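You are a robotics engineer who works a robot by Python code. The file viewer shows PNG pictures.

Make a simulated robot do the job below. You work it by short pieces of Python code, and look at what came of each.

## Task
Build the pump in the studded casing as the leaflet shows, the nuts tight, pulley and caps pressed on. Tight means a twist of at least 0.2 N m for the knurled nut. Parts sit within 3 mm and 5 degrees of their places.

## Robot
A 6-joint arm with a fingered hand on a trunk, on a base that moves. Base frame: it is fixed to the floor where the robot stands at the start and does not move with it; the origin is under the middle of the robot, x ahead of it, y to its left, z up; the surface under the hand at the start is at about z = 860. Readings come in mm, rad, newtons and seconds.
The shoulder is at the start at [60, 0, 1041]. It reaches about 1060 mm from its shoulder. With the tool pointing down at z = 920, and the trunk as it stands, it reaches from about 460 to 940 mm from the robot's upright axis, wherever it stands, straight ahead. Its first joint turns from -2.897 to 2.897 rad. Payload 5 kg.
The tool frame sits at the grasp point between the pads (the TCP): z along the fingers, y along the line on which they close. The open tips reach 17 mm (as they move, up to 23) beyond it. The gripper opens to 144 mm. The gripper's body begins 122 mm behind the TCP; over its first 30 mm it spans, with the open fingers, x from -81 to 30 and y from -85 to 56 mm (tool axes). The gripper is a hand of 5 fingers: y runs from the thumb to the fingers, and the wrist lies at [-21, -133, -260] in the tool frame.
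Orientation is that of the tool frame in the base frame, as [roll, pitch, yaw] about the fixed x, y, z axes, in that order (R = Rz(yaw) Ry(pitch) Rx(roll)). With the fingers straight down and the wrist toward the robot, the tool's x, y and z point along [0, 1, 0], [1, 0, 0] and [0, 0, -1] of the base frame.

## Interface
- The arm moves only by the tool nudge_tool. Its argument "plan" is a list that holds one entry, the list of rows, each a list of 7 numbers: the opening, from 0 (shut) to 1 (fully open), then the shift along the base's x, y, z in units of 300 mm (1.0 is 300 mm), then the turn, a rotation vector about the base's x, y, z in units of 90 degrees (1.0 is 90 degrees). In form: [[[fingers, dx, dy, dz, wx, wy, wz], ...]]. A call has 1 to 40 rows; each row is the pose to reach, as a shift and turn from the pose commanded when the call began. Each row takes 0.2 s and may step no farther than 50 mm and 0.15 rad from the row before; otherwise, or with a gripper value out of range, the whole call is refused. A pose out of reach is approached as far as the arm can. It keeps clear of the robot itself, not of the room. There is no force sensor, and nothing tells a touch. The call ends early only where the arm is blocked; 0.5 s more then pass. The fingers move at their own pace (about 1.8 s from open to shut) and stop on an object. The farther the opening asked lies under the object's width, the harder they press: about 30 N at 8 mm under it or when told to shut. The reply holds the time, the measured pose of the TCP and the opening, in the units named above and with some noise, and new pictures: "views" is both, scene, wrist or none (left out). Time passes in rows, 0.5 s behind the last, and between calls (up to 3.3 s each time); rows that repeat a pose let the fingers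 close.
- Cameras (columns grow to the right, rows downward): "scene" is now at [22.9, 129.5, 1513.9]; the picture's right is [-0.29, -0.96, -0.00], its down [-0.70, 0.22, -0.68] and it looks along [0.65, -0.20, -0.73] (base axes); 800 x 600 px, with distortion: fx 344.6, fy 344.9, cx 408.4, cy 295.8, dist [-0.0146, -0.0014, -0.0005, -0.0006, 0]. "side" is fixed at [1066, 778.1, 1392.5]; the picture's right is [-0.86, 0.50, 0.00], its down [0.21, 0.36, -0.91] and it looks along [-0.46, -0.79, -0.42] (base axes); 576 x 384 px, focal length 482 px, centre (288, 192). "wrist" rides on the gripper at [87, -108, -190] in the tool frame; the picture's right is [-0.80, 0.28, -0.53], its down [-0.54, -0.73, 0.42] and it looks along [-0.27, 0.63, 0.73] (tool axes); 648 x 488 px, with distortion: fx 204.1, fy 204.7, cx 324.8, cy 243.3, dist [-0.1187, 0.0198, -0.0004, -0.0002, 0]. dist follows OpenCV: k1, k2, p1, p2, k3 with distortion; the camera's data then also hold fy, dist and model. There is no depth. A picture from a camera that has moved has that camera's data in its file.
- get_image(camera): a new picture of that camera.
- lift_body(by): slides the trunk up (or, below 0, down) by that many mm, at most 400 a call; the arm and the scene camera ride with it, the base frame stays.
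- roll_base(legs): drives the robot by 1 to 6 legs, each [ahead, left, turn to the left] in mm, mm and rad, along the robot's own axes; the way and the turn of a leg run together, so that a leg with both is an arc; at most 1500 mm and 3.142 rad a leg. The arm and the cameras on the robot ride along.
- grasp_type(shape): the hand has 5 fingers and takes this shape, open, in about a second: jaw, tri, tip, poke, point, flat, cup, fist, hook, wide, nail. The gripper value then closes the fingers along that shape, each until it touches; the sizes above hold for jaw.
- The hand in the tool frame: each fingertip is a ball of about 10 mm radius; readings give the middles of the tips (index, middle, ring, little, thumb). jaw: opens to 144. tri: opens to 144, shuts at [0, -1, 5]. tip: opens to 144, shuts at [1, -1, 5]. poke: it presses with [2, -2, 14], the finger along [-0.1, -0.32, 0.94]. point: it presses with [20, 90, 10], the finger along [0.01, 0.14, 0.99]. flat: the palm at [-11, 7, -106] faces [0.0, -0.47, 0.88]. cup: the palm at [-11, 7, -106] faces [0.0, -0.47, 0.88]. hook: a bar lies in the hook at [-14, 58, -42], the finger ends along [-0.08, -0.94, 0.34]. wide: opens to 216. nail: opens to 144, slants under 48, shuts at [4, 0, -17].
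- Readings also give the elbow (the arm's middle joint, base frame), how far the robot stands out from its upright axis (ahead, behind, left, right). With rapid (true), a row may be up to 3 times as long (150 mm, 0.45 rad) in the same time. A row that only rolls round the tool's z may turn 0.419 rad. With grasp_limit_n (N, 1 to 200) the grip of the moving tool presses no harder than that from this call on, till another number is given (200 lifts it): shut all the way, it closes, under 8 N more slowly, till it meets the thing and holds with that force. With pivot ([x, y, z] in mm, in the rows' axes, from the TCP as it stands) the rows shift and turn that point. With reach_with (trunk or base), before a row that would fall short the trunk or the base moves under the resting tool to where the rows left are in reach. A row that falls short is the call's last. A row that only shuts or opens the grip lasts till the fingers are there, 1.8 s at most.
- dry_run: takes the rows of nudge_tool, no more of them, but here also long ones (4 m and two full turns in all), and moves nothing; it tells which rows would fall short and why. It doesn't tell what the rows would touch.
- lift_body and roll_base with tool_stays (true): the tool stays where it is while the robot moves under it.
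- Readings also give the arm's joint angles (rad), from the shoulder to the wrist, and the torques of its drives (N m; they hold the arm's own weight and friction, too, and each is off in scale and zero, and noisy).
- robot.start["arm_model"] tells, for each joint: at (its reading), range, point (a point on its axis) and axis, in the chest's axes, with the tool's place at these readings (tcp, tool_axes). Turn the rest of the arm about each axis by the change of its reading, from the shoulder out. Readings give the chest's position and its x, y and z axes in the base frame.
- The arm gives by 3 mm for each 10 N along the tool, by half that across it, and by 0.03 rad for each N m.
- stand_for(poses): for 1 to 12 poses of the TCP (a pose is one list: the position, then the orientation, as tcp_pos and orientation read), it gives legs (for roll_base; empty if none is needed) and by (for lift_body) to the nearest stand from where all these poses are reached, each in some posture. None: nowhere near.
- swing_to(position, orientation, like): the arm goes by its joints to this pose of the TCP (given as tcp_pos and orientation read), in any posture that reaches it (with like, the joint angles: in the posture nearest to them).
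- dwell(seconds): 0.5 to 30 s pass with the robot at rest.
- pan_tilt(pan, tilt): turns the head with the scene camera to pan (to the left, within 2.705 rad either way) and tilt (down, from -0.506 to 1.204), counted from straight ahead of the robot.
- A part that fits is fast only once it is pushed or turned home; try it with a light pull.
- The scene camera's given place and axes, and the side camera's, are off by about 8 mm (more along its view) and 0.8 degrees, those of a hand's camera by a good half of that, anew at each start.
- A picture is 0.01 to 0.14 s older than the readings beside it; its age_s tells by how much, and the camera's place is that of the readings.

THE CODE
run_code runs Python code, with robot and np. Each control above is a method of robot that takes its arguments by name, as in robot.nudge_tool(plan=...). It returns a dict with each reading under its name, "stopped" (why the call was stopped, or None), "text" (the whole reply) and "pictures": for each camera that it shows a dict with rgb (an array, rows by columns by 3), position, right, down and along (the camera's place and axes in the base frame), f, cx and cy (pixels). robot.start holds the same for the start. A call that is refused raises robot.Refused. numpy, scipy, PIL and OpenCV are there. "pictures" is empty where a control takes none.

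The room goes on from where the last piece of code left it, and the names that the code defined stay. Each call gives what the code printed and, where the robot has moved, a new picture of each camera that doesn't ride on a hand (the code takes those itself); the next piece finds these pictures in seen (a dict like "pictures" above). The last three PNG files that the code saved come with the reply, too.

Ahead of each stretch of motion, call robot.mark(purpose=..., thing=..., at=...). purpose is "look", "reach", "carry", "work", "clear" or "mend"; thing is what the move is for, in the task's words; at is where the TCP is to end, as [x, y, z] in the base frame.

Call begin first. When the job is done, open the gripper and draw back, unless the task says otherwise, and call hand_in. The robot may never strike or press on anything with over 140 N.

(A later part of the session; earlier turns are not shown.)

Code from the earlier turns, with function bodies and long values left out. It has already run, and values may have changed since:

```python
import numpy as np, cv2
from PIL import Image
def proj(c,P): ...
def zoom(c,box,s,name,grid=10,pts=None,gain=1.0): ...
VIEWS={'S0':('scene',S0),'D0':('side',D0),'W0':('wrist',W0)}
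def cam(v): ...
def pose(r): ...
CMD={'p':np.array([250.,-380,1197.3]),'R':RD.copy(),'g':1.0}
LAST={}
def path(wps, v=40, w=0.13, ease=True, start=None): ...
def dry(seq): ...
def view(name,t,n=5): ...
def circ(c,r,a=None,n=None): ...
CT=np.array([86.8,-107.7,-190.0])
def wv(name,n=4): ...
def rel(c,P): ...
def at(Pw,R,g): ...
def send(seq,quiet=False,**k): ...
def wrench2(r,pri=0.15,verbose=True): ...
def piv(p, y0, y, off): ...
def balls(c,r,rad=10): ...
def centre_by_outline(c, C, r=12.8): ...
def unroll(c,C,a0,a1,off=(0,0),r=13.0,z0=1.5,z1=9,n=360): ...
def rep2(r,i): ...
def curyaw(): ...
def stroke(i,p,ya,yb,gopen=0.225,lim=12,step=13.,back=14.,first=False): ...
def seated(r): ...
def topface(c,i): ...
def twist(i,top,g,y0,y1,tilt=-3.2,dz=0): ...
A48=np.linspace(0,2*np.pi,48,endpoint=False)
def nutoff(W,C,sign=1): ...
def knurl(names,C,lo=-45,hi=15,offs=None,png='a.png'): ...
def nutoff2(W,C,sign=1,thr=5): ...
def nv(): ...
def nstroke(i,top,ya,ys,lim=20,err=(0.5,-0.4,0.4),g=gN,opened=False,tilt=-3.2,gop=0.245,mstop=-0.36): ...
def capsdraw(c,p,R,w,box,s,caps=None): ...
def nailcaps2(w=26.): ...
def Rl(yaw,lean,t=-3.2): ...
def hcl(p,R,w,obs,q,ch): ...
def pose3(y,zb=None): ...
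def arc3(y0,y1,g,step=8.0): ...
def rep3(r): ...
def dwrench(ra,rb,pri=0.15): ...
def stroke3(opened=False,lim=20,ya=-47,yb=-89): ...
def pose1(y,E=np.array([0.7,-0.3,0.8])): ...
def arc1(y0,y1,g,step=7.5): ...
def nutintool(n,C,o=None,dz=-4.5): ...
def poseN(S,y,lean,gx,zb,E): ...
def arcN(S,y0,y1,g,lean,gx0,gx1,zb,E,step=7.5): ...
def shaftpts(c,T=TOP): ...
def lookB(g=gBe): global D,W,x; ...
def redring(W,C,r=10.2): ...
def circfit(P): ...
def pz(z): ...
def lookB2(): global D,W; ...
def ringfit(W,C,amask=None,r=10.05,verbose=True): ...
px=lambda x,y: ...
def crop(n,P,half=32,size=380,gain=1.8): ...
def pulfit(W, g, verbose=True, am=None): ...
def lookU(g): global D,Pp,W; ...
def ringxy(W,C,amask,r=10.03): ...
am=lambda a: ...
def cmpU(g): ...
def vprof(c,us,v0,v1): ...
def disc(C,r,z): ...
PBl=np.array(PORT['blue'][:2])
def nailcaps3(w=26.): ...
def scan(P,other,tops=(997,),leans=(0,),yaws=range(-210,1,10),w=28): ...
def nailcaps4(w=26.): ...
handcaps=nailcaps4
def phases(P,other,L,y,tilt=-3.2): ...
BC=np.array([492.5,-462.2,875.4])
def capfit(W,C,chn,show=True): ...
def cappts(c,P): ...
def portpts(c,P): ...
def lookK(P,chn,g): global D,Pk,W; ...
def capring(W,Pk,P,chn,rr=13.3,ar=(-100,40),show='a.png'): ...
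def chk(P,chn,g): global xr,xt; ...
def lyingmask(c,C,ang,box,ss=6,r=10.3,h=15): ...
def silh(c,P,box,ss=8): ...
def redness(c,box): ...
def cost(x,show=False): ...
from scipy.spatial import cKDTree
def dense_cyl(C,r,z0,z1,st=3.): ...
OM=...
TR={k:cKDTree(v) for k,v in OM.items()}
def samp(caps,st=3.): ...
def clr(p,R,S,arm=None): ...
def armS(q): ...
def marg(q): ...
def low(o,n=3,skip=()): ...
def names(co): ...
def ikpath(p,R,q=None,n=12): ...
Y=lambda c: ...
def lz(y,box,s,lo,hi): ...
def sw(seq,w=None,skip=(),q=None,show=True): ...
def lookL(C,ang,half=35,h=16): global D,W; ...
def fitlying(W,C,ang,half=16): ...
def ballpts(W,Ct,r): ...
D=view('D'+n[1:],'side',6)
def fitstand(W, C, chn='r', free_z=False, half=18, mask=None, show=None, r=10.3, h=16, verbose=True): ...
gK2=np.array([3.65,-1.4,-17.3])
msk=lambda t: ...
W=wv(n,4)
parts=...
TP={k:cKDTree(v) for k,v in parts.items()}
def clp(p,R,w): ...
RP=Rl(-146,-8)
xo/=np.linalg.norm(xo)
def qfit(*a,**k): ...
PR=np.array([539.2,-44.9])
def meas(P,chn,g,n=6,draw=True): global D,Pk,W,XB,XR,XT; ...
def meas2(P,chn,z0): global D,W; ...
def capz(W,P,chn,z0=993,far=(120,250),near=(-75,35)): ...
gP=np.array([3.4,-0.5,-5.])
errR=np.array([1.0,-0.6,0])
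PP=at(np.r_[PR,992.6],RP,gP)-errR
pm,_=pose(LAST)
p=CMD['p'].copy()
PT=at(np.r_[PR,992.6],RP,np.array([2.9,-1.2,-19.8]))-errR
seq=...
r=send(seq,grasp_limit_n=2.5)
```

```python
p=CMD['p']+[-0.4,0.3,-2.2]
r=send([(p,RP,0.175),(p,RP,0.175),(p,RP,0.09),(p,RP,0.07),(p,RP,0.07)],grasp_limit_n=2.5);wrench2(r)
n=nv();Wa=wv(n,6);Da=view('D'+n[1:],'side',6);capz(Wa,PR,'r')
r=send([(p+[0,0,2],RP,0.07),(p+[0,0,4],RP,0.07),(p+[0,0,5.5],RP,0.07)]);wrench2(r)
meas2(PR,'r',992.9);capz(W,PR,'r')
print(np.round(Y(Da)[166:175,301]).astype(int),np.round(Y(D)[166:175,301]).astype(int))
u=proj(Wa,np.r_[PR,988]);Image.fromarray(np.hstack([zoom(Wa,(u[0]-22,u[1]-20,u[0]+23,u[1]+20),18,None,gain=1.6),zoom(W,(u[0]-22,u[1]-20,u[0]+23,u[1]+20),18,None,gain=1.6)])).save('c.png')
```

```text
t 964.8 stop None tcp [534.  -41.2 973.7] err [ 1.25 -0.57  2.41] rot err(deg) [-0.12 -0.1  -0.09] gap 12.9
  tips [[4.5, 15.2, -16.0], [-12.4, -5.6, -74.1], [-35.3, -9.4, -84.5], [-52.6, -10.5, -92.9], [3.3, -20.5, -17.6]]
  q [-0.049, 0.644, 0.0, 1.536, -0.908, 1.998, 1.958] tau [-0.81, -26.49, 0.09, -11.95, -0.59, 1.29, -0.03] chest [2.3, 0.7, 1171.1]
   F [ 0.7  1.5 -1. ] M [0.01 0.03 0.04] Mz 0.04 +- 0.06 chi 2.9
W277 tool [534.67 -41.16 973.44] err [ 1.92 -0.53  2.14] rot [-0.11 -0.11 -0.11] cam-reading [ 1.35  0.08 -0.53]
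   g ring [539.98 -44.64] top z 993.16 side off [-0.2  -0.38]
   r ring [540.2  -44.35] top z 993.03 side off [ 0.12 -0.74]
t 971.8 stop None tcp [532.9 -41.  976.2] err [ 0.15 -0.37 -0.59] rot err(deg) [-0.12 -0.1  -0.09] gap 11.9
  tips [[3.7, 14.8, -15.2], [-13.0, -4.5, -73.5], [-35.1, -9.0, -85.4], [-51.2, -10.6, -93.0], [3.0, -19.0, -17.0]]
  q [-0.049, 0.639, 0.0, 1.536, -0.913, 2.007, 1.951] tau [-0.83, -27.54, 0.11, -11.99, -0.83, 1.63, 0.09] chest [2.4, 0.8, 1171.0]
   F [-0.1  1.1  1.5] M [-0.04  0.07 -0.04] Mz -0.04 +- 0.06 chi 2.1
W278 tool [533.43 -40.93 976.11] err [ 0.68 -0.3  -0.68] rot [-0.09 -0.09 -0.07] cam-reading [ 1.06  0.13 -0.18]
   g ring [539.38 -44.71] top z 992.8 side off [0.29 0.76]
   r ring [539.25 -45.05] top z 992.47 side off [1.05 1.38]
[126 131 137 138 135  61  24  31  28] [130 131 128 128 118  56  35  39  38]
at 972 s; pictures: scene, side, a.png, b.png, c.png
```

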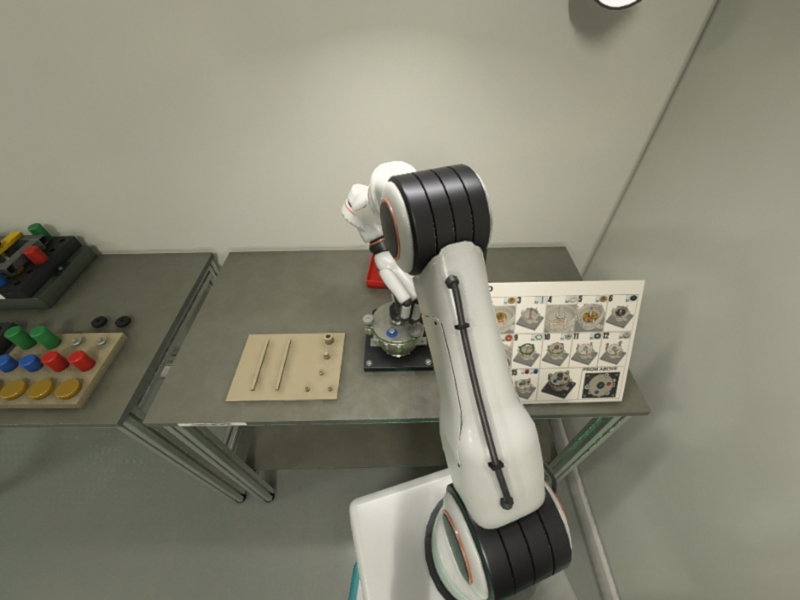

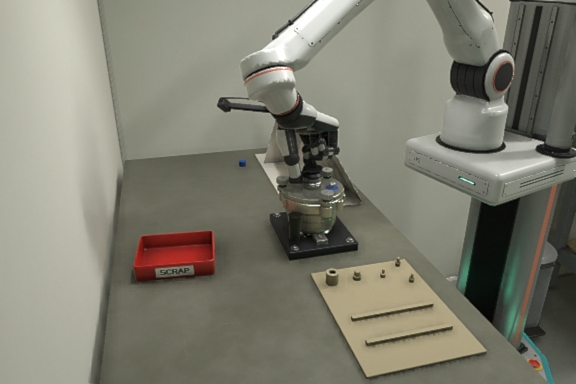

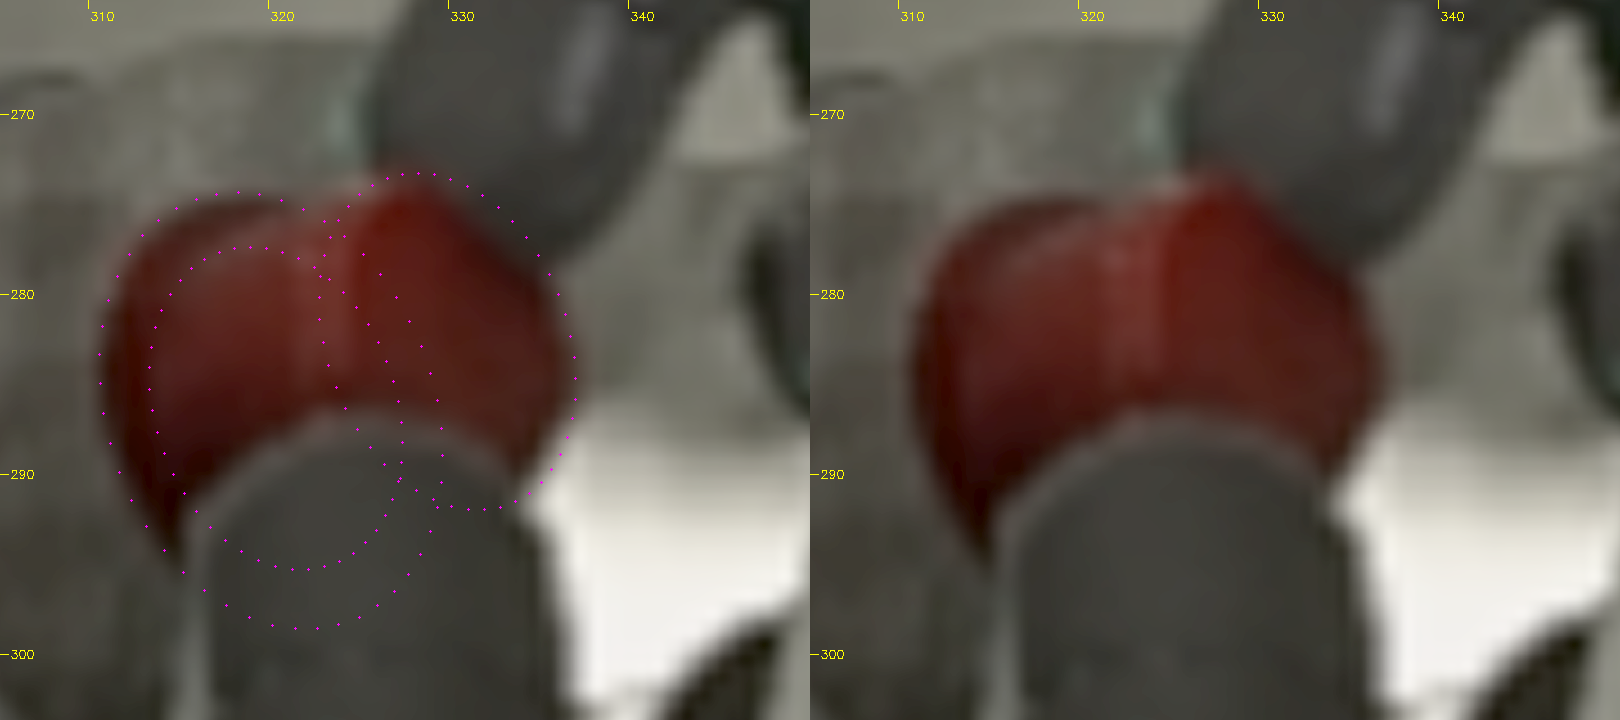

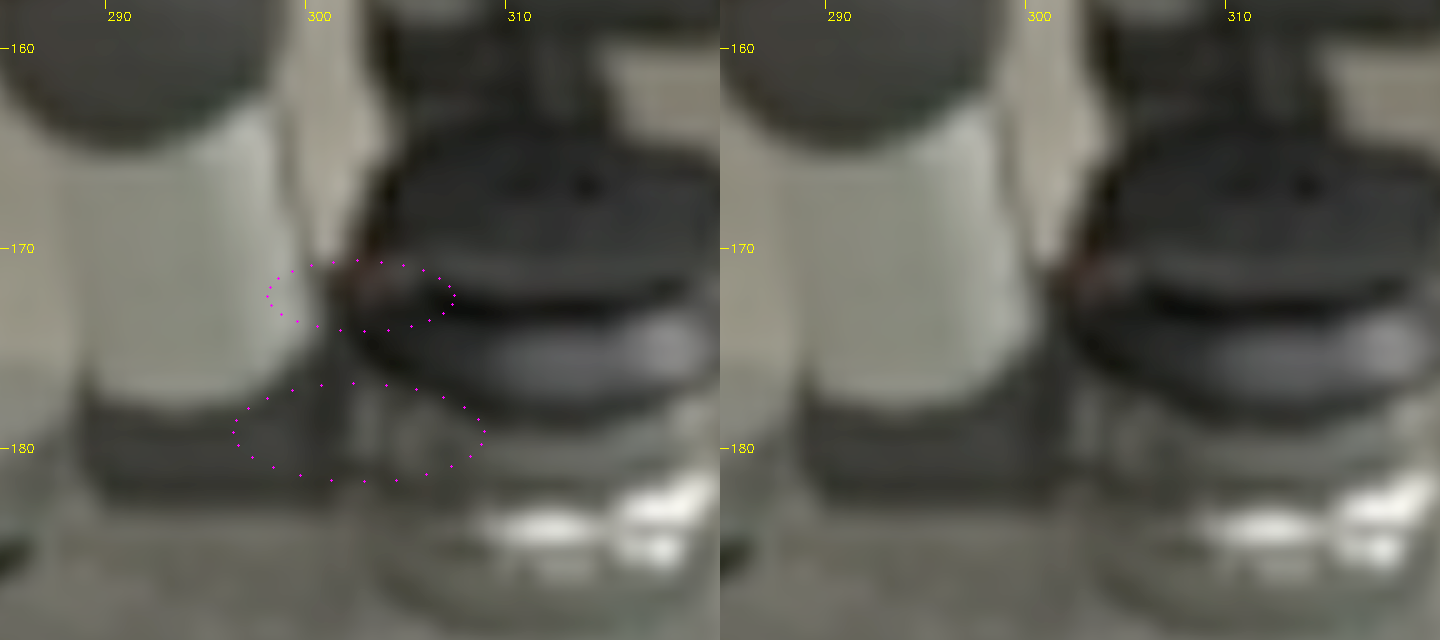

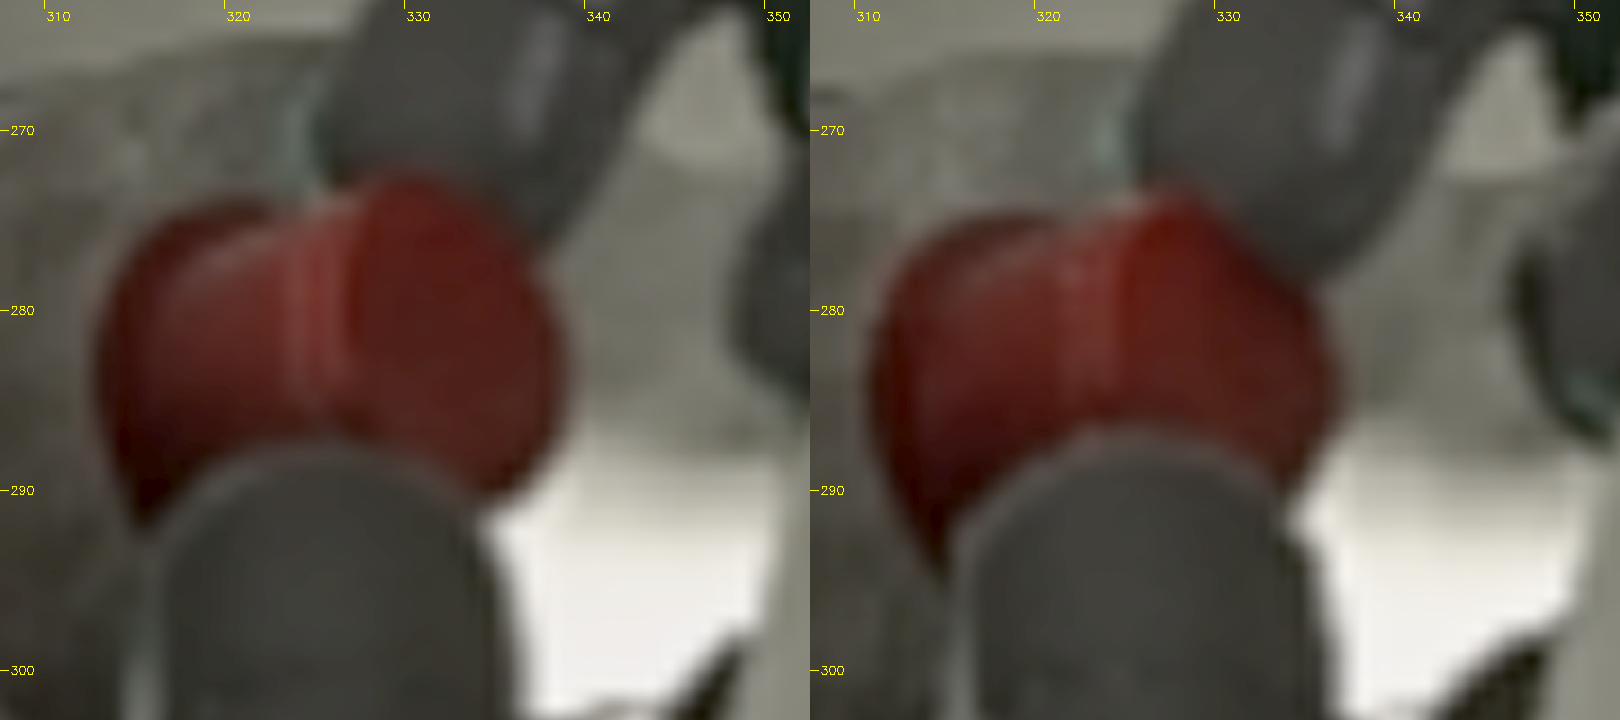

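```python
OM['pump']=np.vstack([OM['pump'],dense_cyl(PR,10.3,977,993)]);TR['pump']=cKDTree(OM['pump'])
for k in ('W259','W266'):
    c=cam(k);fitstand(c,np.array([492.5,-462.2,876.3]),'b',half=8)
for yaw in (-100,-108,-116,-124):
    R=Rl(yaw,-8);p=at(np.r_[BC[:2],872.6],R,gK2);q,e=ikpath(p,R);print(yaw,q.round(2),marg(q),low(clr(p,R,samp(handcaps(30)),armS(q)),3,('table',)))
RB=Rl(-108,-8);PKb=at(np.r_[BC[:2],872.6],RB,gK2);print(PKb)
p=CMD['p'].copy()
seq=[(p,RP,0.175),(p+[0,0,5],RP,0.175),(p+xo*1+[0,0,14],RP,0.175),(p+xo*3+[0,0,27],RP,0.18)]
seq+=path([(p+xo*14+[0,0,45],None,0.19),((600,-110,1025),Rl(-140,-8),0.21),((635,-220,1005),Rl(-128,-8),0.21),((590,-370,965),Rl(-114,-8),0.21),(PKb+[12,-4,50],RB,0.21),(PKb+[0,0,22],RB,0.21)],v=42,start=seq[-1])[1:]
sw(seq);sw(seq[6:]);dry(seq)
```

```text
cap top [ 493.48 -461.66  876.3 ] in tool [334.74 270.45  71.45] cost 5.1
cap top [ 492.56 -459.37  876.3 ] in tool [136.08 230.79  -9.91] cost 6.7
-100 [ 0.6   0.76  0.    1.69 -1.31  0.94  1.66] 0.88 [(21.8, 'leaf', 31), (38.1, 'lbase', 1), (99.0, 'bolt', 0)]
-108 [ 0.59  0.8   0.    1.61 -1.25  1.06  1.65] 0.96 [(22.8, 'leaf', 12), (40.6, 'lbase', 9), (99.0, 'bolt', 0)]
-116 [ 0.59  0.85  0.    1.53 -1.21  1.19  1.64] 1.04 [(17.2, 'leaf', 11), (39.7, 'lbase', 9), (99.0, 'bolt', 0)]
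-124 [ 0.59  0.89  0.    1.44 -1.17  1.31  1.64] 1.13 [(11.9, 'leaf', 11), (34.6, 'lbase', 4), (99.0, 'bolt', 0)]
[ 486.06 -462.59  856.08]
19 rows {'pump': (-0.7, 0, 0), 'leaf': (18.0, 14, 4), 'table': (22.9, 0, 18), 'lbase': (51.2, 3, 18), 'plate': (99.0, 0, 0), 'bolt': (99.0, 0, 0), 'tray': (99.0, 0, 0)} step 0.14 margin 0.65 q [ 0.59  0.76  0.    1.62 -1.24  1.09  1.6 ]
13 rows {'table': (22.9, 0, 12), 'leaf': (28.1, 12, 12), 'lbase': (51.2, 3, 12), 'pump': (68.1, 1, 0), 'plate': (99.0, 0, 0), 'bolt': (99.0, 0, 0), 'tray': (99.0, 0, 0)} step 0.39 margin 0.65 q [ 0.59  0.76  0.    1.62 -1.24  1.09  1.6 ]
every row is in reach
fingertips at the last pose, as now bent (base frame): [[488.0, -478.0, 895.0], [487.0, -454.0, 953.0], [468.0, -443.0, 967.0], [455.0, -437.0, 977.0], [498.0, -446.0, 894.0]]
at 972 s; pictures: scene, side
```

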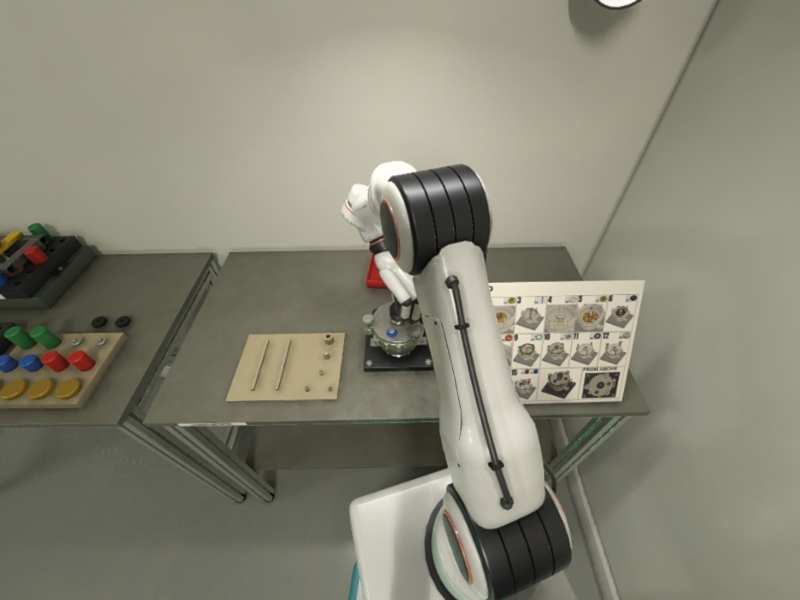

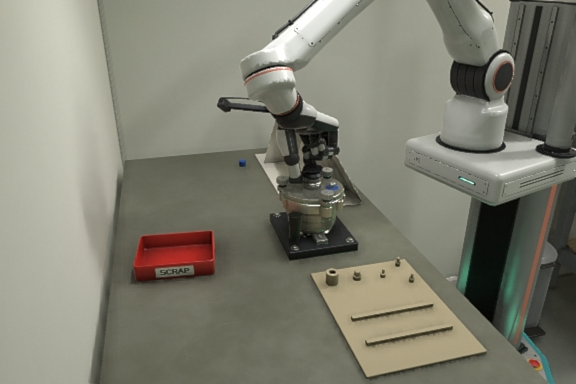

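```python
robot.mark(purpose='reach',thing='blue cap',at=[float(x) for x in PKb])
r=send(seq);wrench2(r)
n=nv();W=wv(n,8);D=view('D'+n[1:],'side',6);tips=np.array(LAST['fingertips'])
CB=fitstand(W,np.array([492.5,-462.2,876.3]),'b',half=16,mask=msk(tips),show='a.png')
Image.fromarray(W['rgb']).resize((1296,976),Image.BICUBIC).save('b.png')
u=proj(D,np.array([560,-40,960.]));zoom(D,(u[0]-50,u[1]-45,u[0]+50,u[1]+45),10,'c.png',gain=1.3)
```

```text
t 977.4 stop None tcp [ 485.9 -462.4  879.8] err [-0.16  0.19  1.72] rot err(deg) [ 0.24 -0.05 -0.08] gap 29.4
  tips [[2.9, 25.5, -16.9], [-13.1, -4.8, -67.3], [-36.8, -9.4, -79.2], [-50.6, -11.0, -87.6], [2.9, -26.5, -16.8]]
  q [0.593, 0.756, 0.0, 1.623, -1.234, 1.086, 1.6] tau [-0.63, -29.69, 0.02, -12.22, -1.74, 0.66, -0.05] chest [1.3, -0.3, 1172.2]
   F [-0.7  0.6  0.2] M [-0.    0.02  0.12] Mz 0.12 +- 0.05 chi 2.5
W279 tool [ 486.27 -462.2   879.18] err [0.21 0.39 1.1 ] rot [ 0.26 -0.03 -0.06] cam-reading [ 0.74  0.4  -1.23]
cap top [ 491.97 -462.02  876.3 ] in tool [ 5.72 -2.04  2.  ] cost 11.3
at 977 s; pictures: scene, side, a.png, b.png, c.png
```

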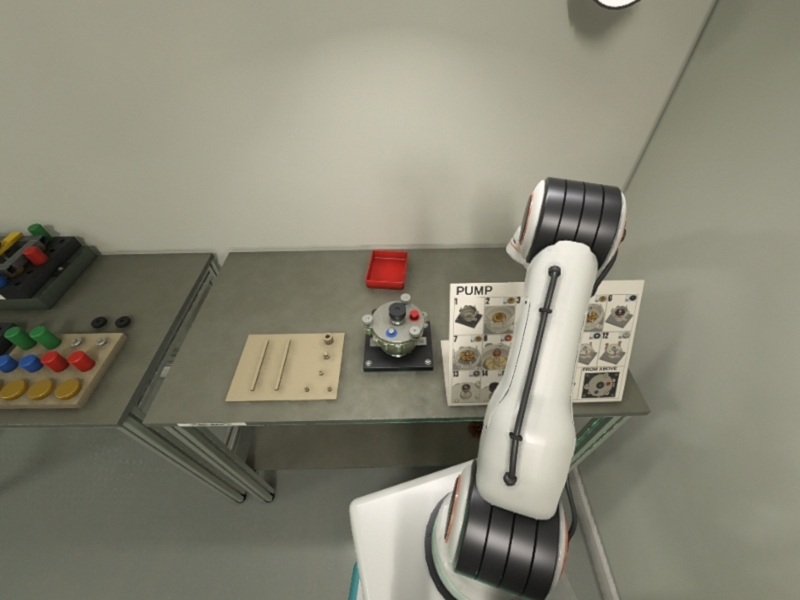

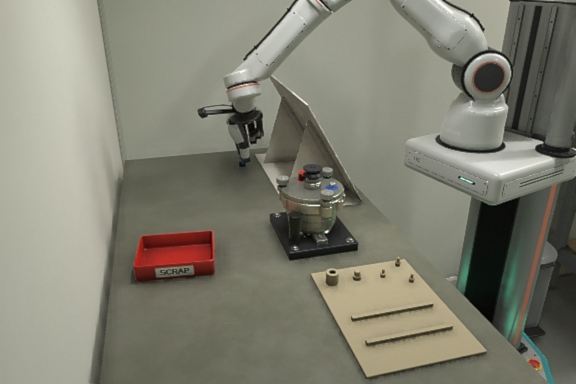

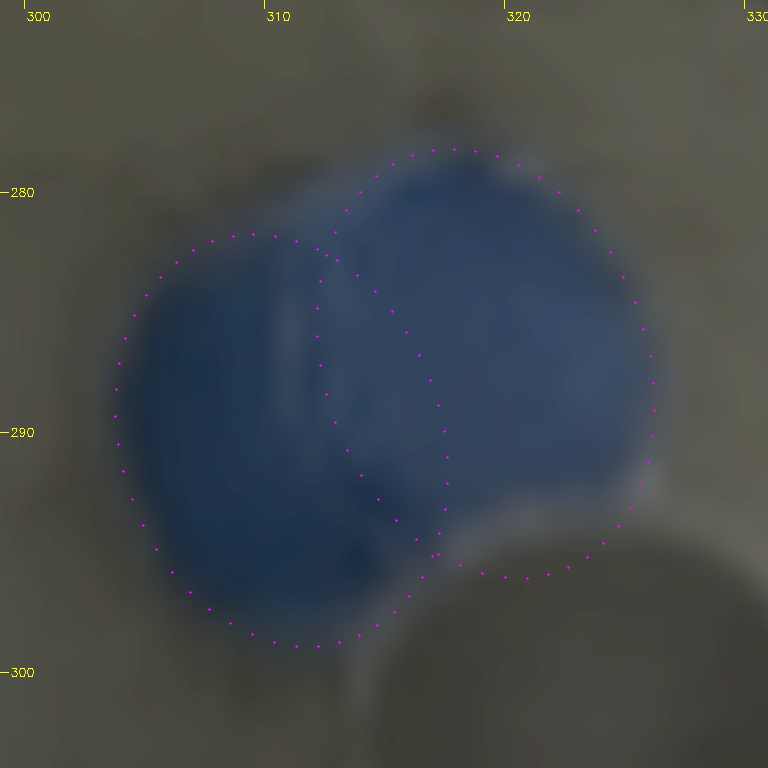

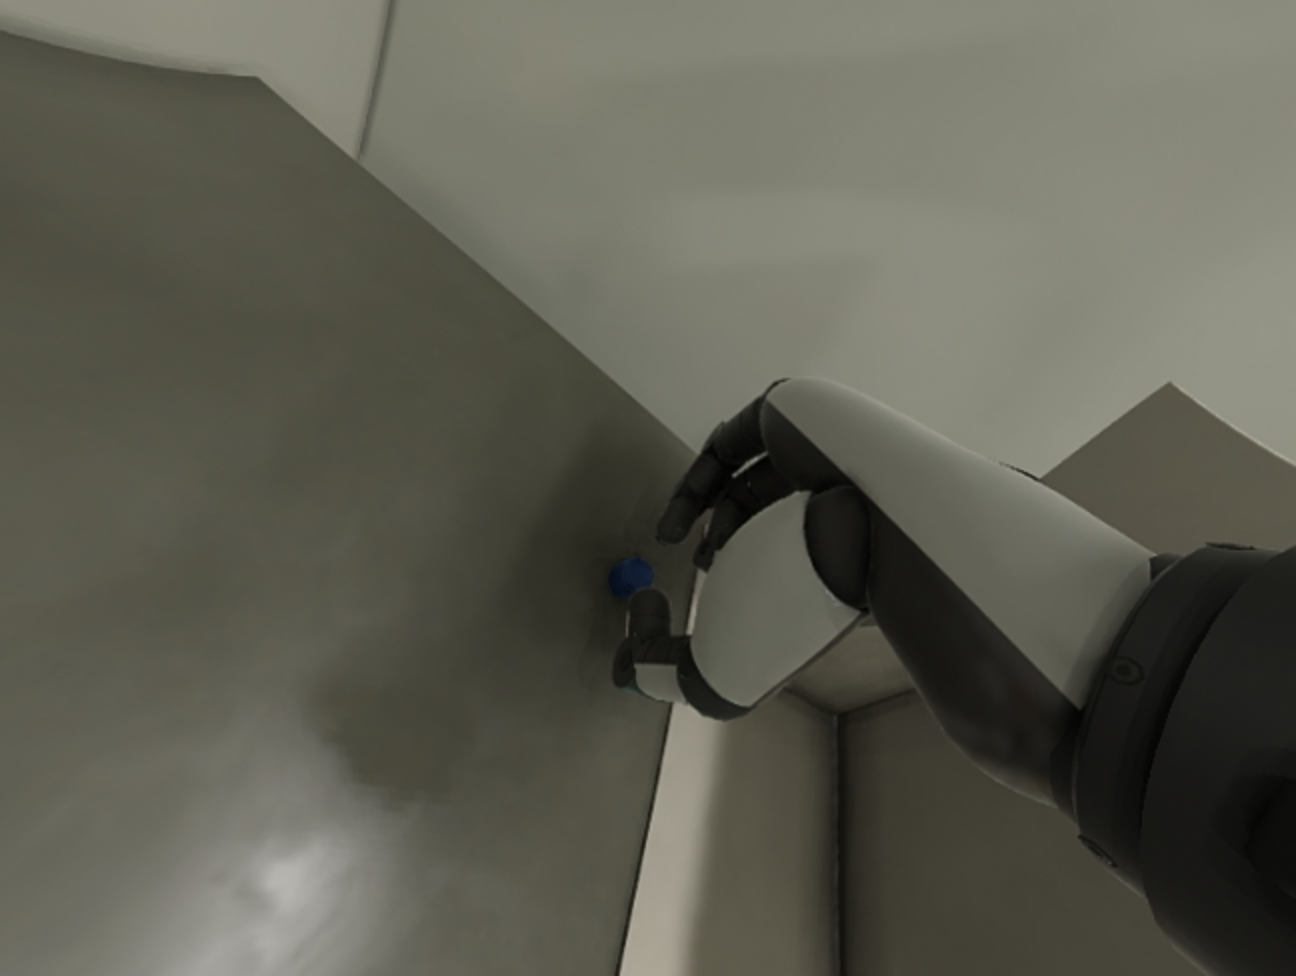

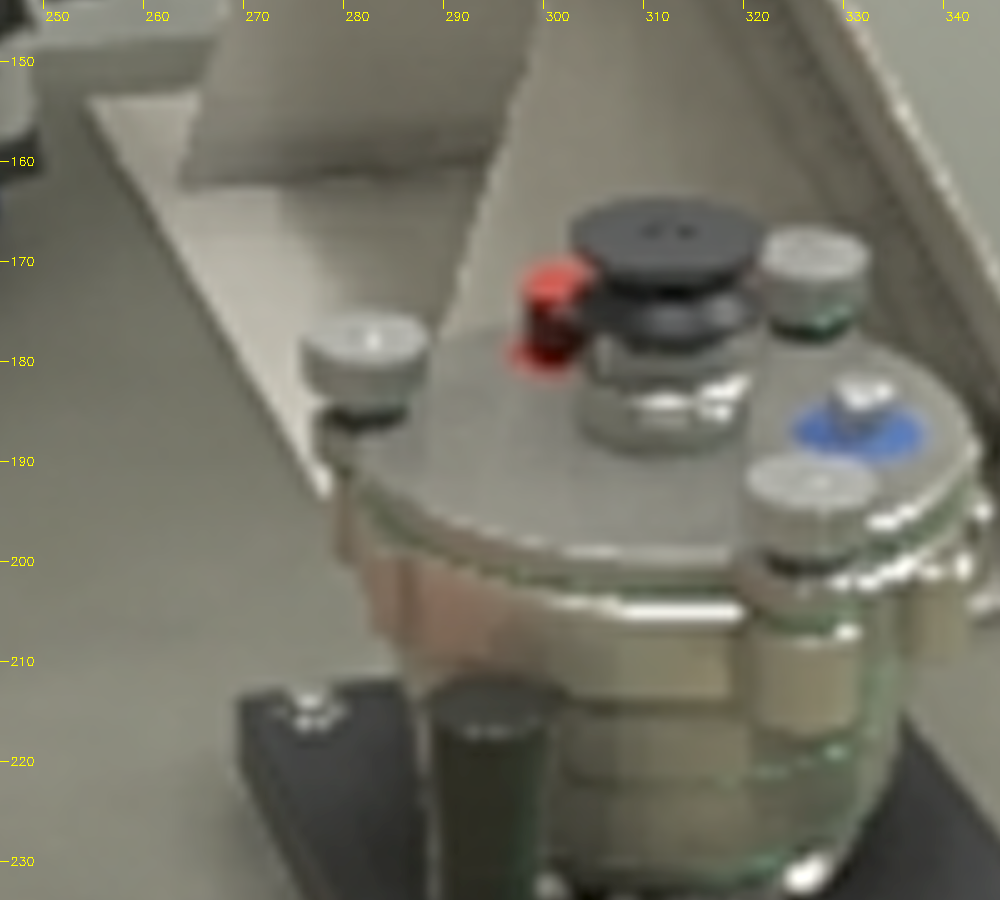

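```python
PKb=at(np.r_[CB[:2],872.6],RB,gK2)-np.array([0.5,0.1,0.])
seq=path([(PKb+[0,0,9],RB,0.21),(PKb+[0,0,0.8],RB,0.21)],v=6)
r=send(seq);wrench2(r)
n=nv();W=wv(n,8);tips=np.array(LAST['fingertips'])
CB=fitstand(W,CB,'b',mask=[(tips[4],11.5),(tips[0],10)],show='a.png')
print('axis at ball height, tool',rel(W,np.r_[CB[:2],W['tp'][2]+16.5]).round(2))
```

```text
t 979.0 stop None tcp [ 486.4 -462.2  859. ] err [1.37 0.31 2.12] rot err(deg) [ 0.24 -0.05 -0.08] gap 29.4
  tips [[2.9, 25.5, -16.9], [-13.1, -4.8, -67.3], [-36.8, -9.4, -79.2], [-50.6, -11.0, -87.6], [2.9, -26.5, -16.8]]
  q [0.593, 0.794, 0.0, 1.613, -1.244, 1.065, 1.639] tau [-0.51, -30.09, 0.0, -12.07, -1.74, 0.54, 0.1] chest [1.3, -0.4, 1172.1]
   F [ 0.2 -0.3 -0.7] M [-0.03  0.02  0.02] Mz 0.02 +- 0.05 chi 1.4
W280 tool [ 487.58 -461.74  858.64] err [2.55 0.77 1.76] rot [ 0.24 -0.1  -0.08] cam-reading [ 2.36  0.92 -0.72]
cap top [ 492.51 -462.11  876.3 ] in tool [  2.3   -0.25 -18.19] cost 12.3
axis at ball height, tool [  2.46  -0.3  -17.04]
at 979 s; pictures: scene, side, a.png
```

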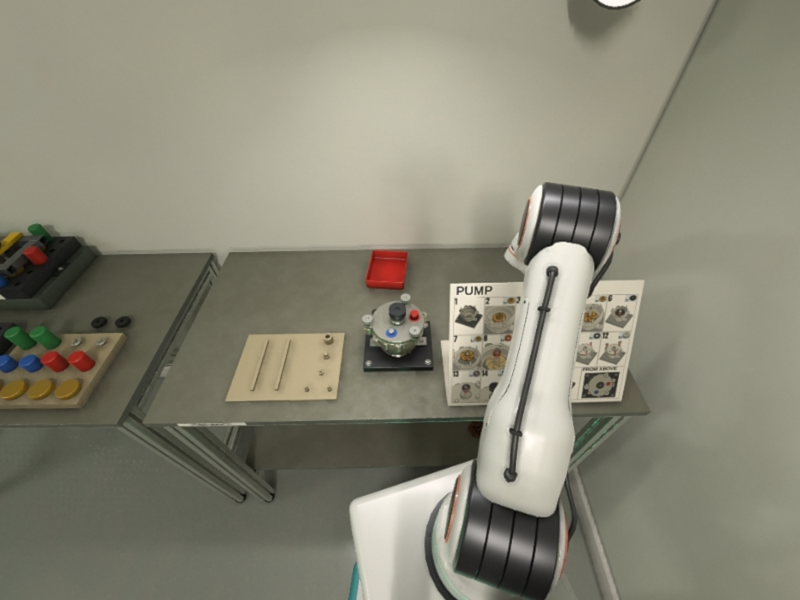

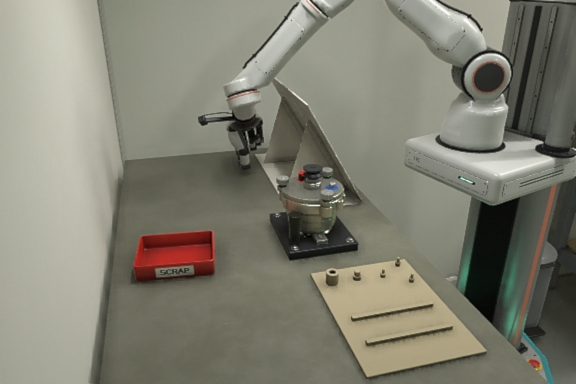

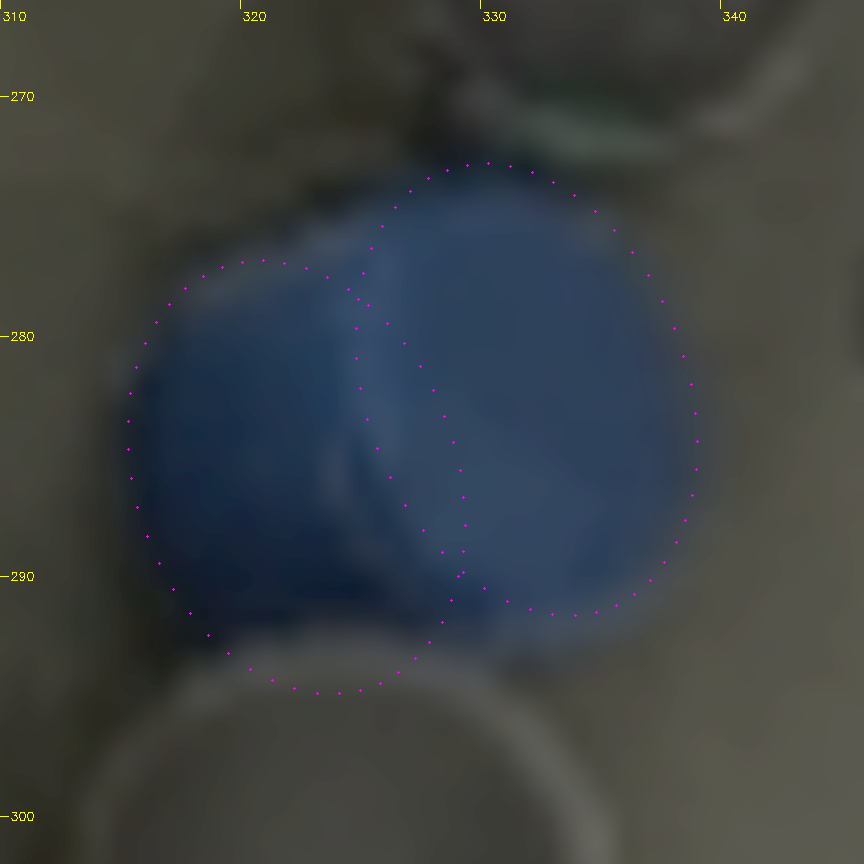

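```python
xb=RB[:,0].copy();xb[2]=0;xb/=np.linalg.norm(xb);yb=np.array([xb[1],-xb[0],0]);print(xb,yb,RB[:,1])
p=CMD['p']-xb*1.3+yb*0.9+[0,0,-3.0]
r=send([(p+[0,0,1],RB,0.21),(p,RB,0.21),(p,RB,0.21),(p,RB,0.10),(p,RB,0.06),(p,RB,0.06)],grasp_limit_n=4);wrench2(r)
n=nv();W=wv(n,4);tips=np.array(LAST['fingertips'])
CB=fitstand(W,CB,'b',mask=msk(tips),show='a.png');gB=rel(W,CB)
robot.mark(purpose='carry',thing='blue cap',at=[504.,26.,985.])
r=send([(p+[0,0,2],RB,0.06),(p+[0,0,7],RB,0.06),(p+[0.5,0,15],RB,0.06),(p+[2,0,25],RB,0.06)])
n=nv();W=wv(n,4);tips=np.array(LAST['fingertips'])
Ck=fitstand(W,W['tp']+W['tR']@gB,'b',mask=msk(tips),show='b.png')
```

```text
[ 0.95 -0.31  0.  ] [-0.31 -0.95  0.  ] [-0.3  -0.95  0.06]
t 981.1 stop None tcp [ 485.1 -461.8  855.8] err [1.59 1.16 1.92] rot err(deg) [ 0.24 -0.05 -0.08] gap 15.7
  tips [[3.6, 16.7, -16.0], [-11.9, -4.8, -76.1], [-35.0, -10.1, -85.7], [-51.7, -10.0, -94.9], [3.5, -21.8, -18.3]]
  q [0.595, 0.799, 0.0, 1.613, -1.248, 1.059, 1.644] tau [-0.62, -29.87, -0.19, -11.97, -1.61, 0.64, 0.05] chest [1.3, -0.3, 1172.2]
   F [-0.1  0.3 -0.6] M [-0.01  0.02  0.03] Mz 0.03 +- 0.05 chi 2.1
W281 tool [ 485.69 -463.    855.68] err [ 2.18 -0.04  1.8 ] rot [ 0.25 -0.04 -0.09] cam-reading [ 1.18 -2.4  -0.23]
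cap top [ 491.93 -462.68  876.3 ] in tool [  2.89  -1.14 -21.32] cost 10.9
t 982.3 stop None tcp [ 487.4 -463.1  880. ] err [ 1.89 -0.14  1.12] rot err(deg) [ 0.24 -0.05 -0.08] gap 15.2
  tips [[5.3, 17.7, -16.1], [-11.2, -4.9, -78.2], [-34.6, -7.9, -88.2], [-50.8, -10.2, -95.1], [3.5, -21.8, -18.3]]
  q [0.595, 0.756, 0.0, 1.614, -1.23, 1.089, 1.59] tau [-0.71, -29.33, 0.05, -12.61, -1.76, 0.56, 0.11] chest [1.2, -0.3, 1172.1]
W282 tool [ 487.25 -463.54  880.46] err [ 1.73 -0.58  1.57] rot [ 0.2  -0.06 -0.04] cam-reading [-0.31 -0.89  0.91]
cap top [ 493.74 -463.2   901.07] in tool [  3.13  -1.23 -21.36] cost 14.4
at 982 s; pictures: scene, side, a.png, b.png
```

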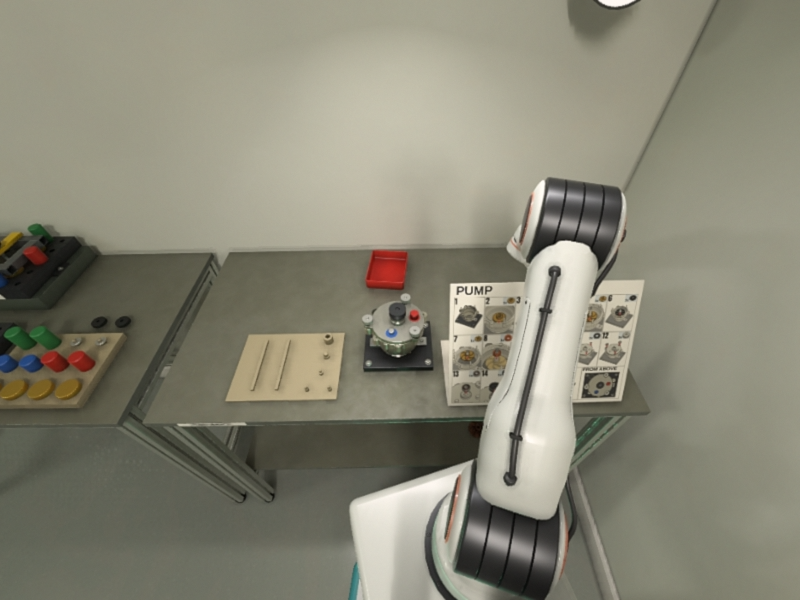

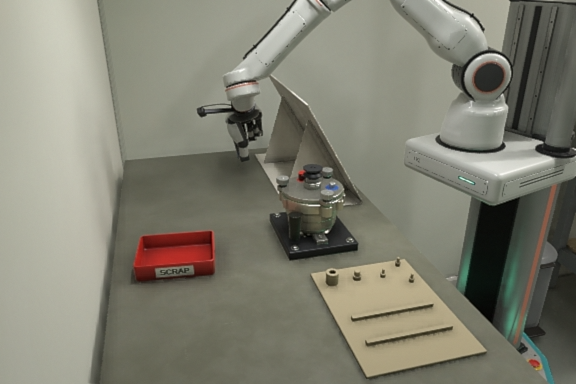

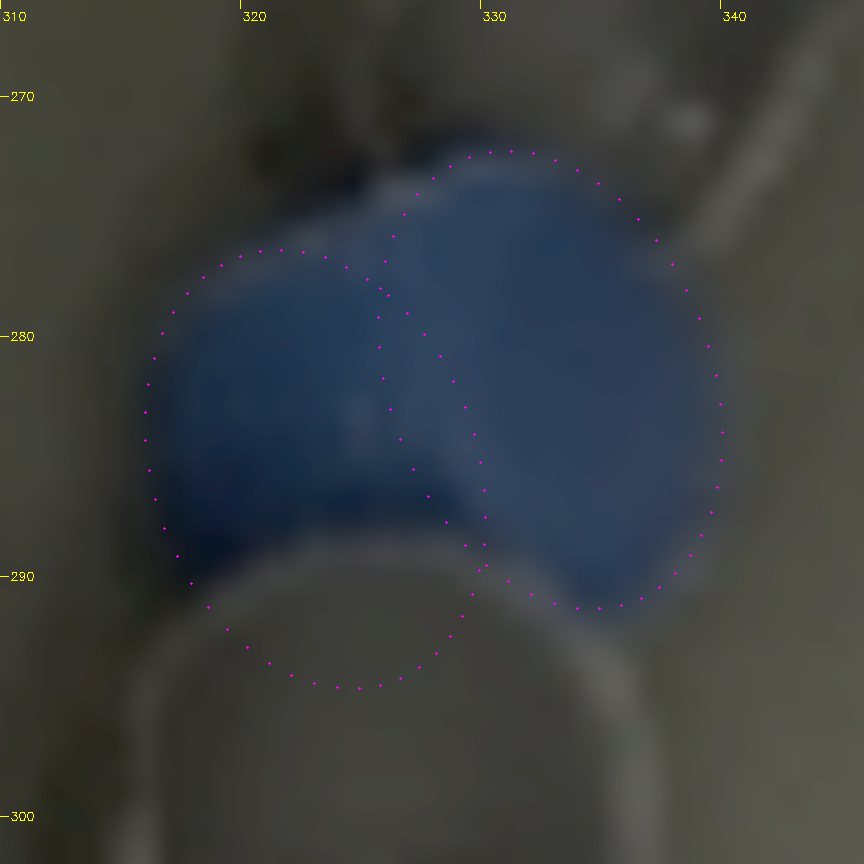

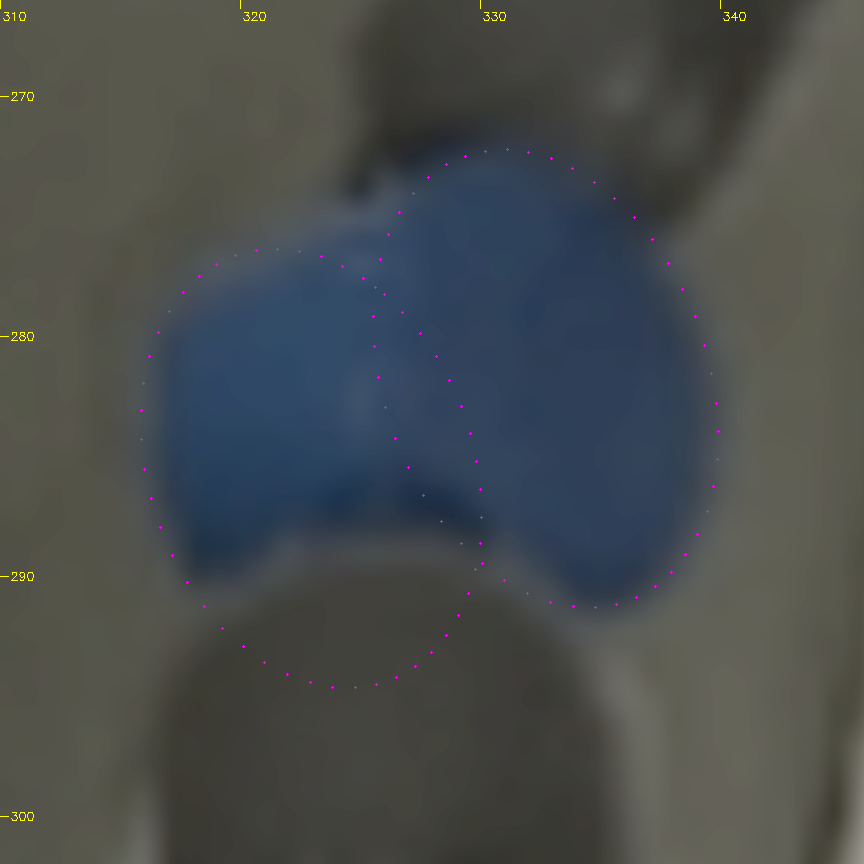

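```python
gB=np.array([3.0,-1.25,-21.35])
fits=[]
for k,(t,c0) in VIEWS.items():
    if t!='wrist' or not k[1:].isdigit() or int(k[1:])<175: continue
    c=cam(k);P_=np.r_[PBl[:2],976.7];u=proj(c,P_)
    if not(20<u[0]<628 and 20<u[1]<468) or (P_-c['position'])@c['along']<50: continue
    im=c['rgb'].astype(float);pp=proj(c,circ(P_,11,A48));v=im[np.round(pp[:,1]).astype(int),np.round(pp[:,0]).astype(int)]
    fr=((v[:,2]-v[:,0])/(v.sum(1)+25)>0.06).mean()
    if fr>0.72:
        vv=c['position']-P_;az=np.degrees(np.arctan2(vv[1],vv[0]));x=qfit([(c,-1,'b',(az-125,az+125))],P_,13.7,free='xyr',rng=2.5);fits.append(x);print(k,round(az),x.round(2))
PB=np.median(np.array(fits),0)[:2] if fits else PBl[:2];print('PB',PB)
parts['rcap']=dense_cyl(PR,10.3,977,993,1.5);TP['rcap']=cKDTree(parts['rcap'])
def hidden(Cpos,Pts):
    o=np.zeros(len(Pts),bool)
    for (cx,cy),rr,z0,z1 in (((542.9,-1.9),20.85,1003.5,1019.3),((542.9,-1.9),19,977,990),((554.8,69.4),13,982,995),((486.9,-28.7),13,982,995)):
        for z in np.linspace(z0,z1,6):
            t=(z-Pts[:,2])/(Cpos[2]-Pts[:,2]);q=Pts+t[:,None]*(Cpos-Pts);o|=(t>0)&(np.hypot(q[:,0]-cx,q[:,1]-cy)<rr)
    return o
for yaw in list(range(-175,-149,5))+list(range(-110,-69,5)):
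    R=Rl(yaw,-8);o={}
    for nm_,top,w in (('in',1018,19),('in',1010,19),('in',1003,19),('rel',998.5,25),('press',1007,2),('pull',994,25)):
        d=clp(at(np.r_[PB,top],R,gB),R,w);k=min(d,key=d.get)
        if nm_ not in o or d[k]<o[nm_][0]: o[nm_]=(d[k],k)
    p=at(np.r_[PB,1004],R,gB);Cp=p+R@CT;v=Cp-np.r_[PB,977];az=np.arctan2(v[1],v[0])
    q,e=ikpath(p,R)
    print(yaw,o,'ring hidden %.2f'%hidden(Cp,circ(np.r_[PB,976.7],13.8,az+np.radians(np.arange(-80,55,5.)))).mean(),q.round(2),low(clr(p,R,samp(handcaps(19)),armS(q)),1,('pump',)))
```

```text
W180 16 [509.48  22.42 976.7   13.61]
W181 16 [508.71  22.42 976.7   13.64]
W186 18 [508.78  21.91 976.7   13.73]
W190 19 [509.42  22.55 976.7   13.64]
W195 93 [508.28  22.36 976.7   13.78]
W196 93 [508.24  21.13 976.7   13.81]
W197 93 [508.39  21.27 976.7   13.82]
W198 60 [508.49  22.2  976.7   13.73]
W199 32 [507.42  22.01 976.7   13.8 ]
W200 32 [508.46  21.63 976.7   13.68]
W201 32 [508.59  22.14 976.7   13.6 ]
W202 32 [507.81  21.84 976.7   13.69]
W203 31 [509.09  22.14 976.7   13.67]
W204 32 [509.02  21.84 976.7   13.7 ]
W205 74 [508.28  21.07 976.7   13.87]
W206 53 [508.9   21.96 976.7   13.72]
W207 35 [509.15  22.18 976.7   13.71]
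W218 17 [508.35  22.04 976.7   13.45]
W219 16 [508.35  22.2  976.7   13.64]
W221 16 [508.89  21.49 976.7   13.57]
PB [508.54  22.03]
-175 {'in': (-3.5, 'pulley'), 'rel': (-0.7, 'pulley'), 'press': (-5.4, 'pulley'), 'pull': (-1.6, 'boss')} ring hidden 1.00 [-0.04  0.61  0.    1.57 -0.61  2.05  2.33] [(76.6, 'leaf', 13)]
-170 {'in': (-0.8, 'pulley'), 'rel': (1.9, 'boss'), 'press': (-2.1, 'pulley'), 'pull': (1.1, 'boss')} ring hidden 1.00 [-0.07  0.61  0.    1.57 -0.66  2.06  2.28] [(73.7, 'leaf', 13)]
-165 {'in': (1.7, 'pulley'), 'rel': (4.2, 'boss'), 'press': (1.0, 'pulley'), 'pull': (3.7, 'boss')} ring hidden 1.00 [-0.09  0.61  0.    1.58 -0.7   2.06  2.22] [(70.9, 'leaf', 13)]
-160 {'in': (4.0, 'pulley'), 'rel': (5.4, 'st1'), 'press': (3.8, 'pulley'), 'pull': (5.4, 'st1')} ring hidden 1.00 [-0.11  0.6   0.    1.58 -0.74  2.05  2.17] [(68.5, 'leaf', 13)]
-155 {'in': (4.3, 'st1'), 'rel': (1.6, 'st1'), 'press': (5.8, 'pulley'), 'pull': (1.4, 'st1')} ring hidden 0.96 [-0.13  0.59  0.    1.6  -0.78  2.04  2.13] [(66.4, 'leaf', 13)]
-150 {'in': (1.5, 'st1'), 'rel': (-1.9, 'st1'), 'press': (7.6, 'pulley'), 'pull': (-2.2, 'st1')} ring hidden 0.81 [-0.15  0.59  0.    1.61 -0.81  2.02  2.08] [(64.8, 'leaf', 13)]
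-110 {'in': (-0.5, 'st3'), 'rel': (-5.7, 'st3'), 'press': (7.6, 'st3'), 'pull': (-8.5, 'st3')} ring hidden 0.00 [-0.3   0.45  0.    1.82 -1.    1.73  1.84] [(62.6, 'leaf', 5)]
-105 {'in': (0.3, 'st3'), 'rel': (-4.6, 'st3'), 'press': (8.2, 'st3'), 'pull': (-6.7, 'st3')} ring hidden 0.00 [-0.31  0.43  0.    1.86 -1.02  1.68  1.82] [(65.1, 'leaf', 5)]
-100 {'in': (1.7, 'st3'), 'rel': (-2.6, 'st3'), 'press': (6.4, 'pulley'), 'pull': (-4.0, 'st3')} ring hidden 0.00 [-0.33  0.41  0.    1.9  -1.04  1.63  1.8 ] [(67.1, 'leaf', 14)]
-95 {'in': (3.6, 'st3'), 'rel': (-0.0, 'st3'), 'press': (3.7, 'pulley'), 'pull': (-0.9, 'st3')} ring hidden 0.00 [-0.34  0.38  0.    1.93 -1.06  1.58  1.78] [(66.1, 'leaf', 14)]
-90 {'in': (3.4, 'pulley'), 'rel': (3.0, 'st3'), 'press': (0.8, 'pulley'), 'pull': (2.4, 'st3')} ring hidden 0.00 [-0.35  0.36  0.    1.97 -1.08  1.52  1.76] [(65.5, 'leaf', 14)]
-85 {'in': (0.5, 'pulley'), 'rel': (1.9, 'pulley'), 'press': (-2.2, 'pulley'), 'pull': (2.4, 'pulley')} ring hidden 0.00 [-0.36  0.33  0.    2.01 -1.1   1.47  1.74] [(65.3, 'leaf', 14)]
-80 {'in': (-2.8, 'pulley'), 'rel': (-1.6, 'pulley'), 'press': (-5.4, 'pulley'), 'pull': (-1.2, 'pulley')} ring hidden 0.00 [-0.37  0.3   0.    2.05 -1.12  1.41  1.73] [(65.5, 'leaf', 14)]
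-75 {'in': (-6.2, 'pulley'), 'rel': (-5.1, 'pulley'), 'press': (-8.8, 'pulley'), 'pull': (-4.7, 'pulley')} ring hidden 0.00 [-0.37  0.27  0.    2.09 -1.14  1.35  1.71] [(64.5, 'leaf', 9)]
-70 {'in': (-9.7, 'pulley'), 'rel': (-8.6, 'pulley'), 'press': (-10.2, 'pulley'), 'pull': (-8.3, 'pulley')} ring hidden 0.00 [-0.38  0.25  0.    2.13 -1.17  1.29  1.7 ] [(62.5, 'leaf', 15)]
at 982 s; pictures: none, as the robot has not moved
```

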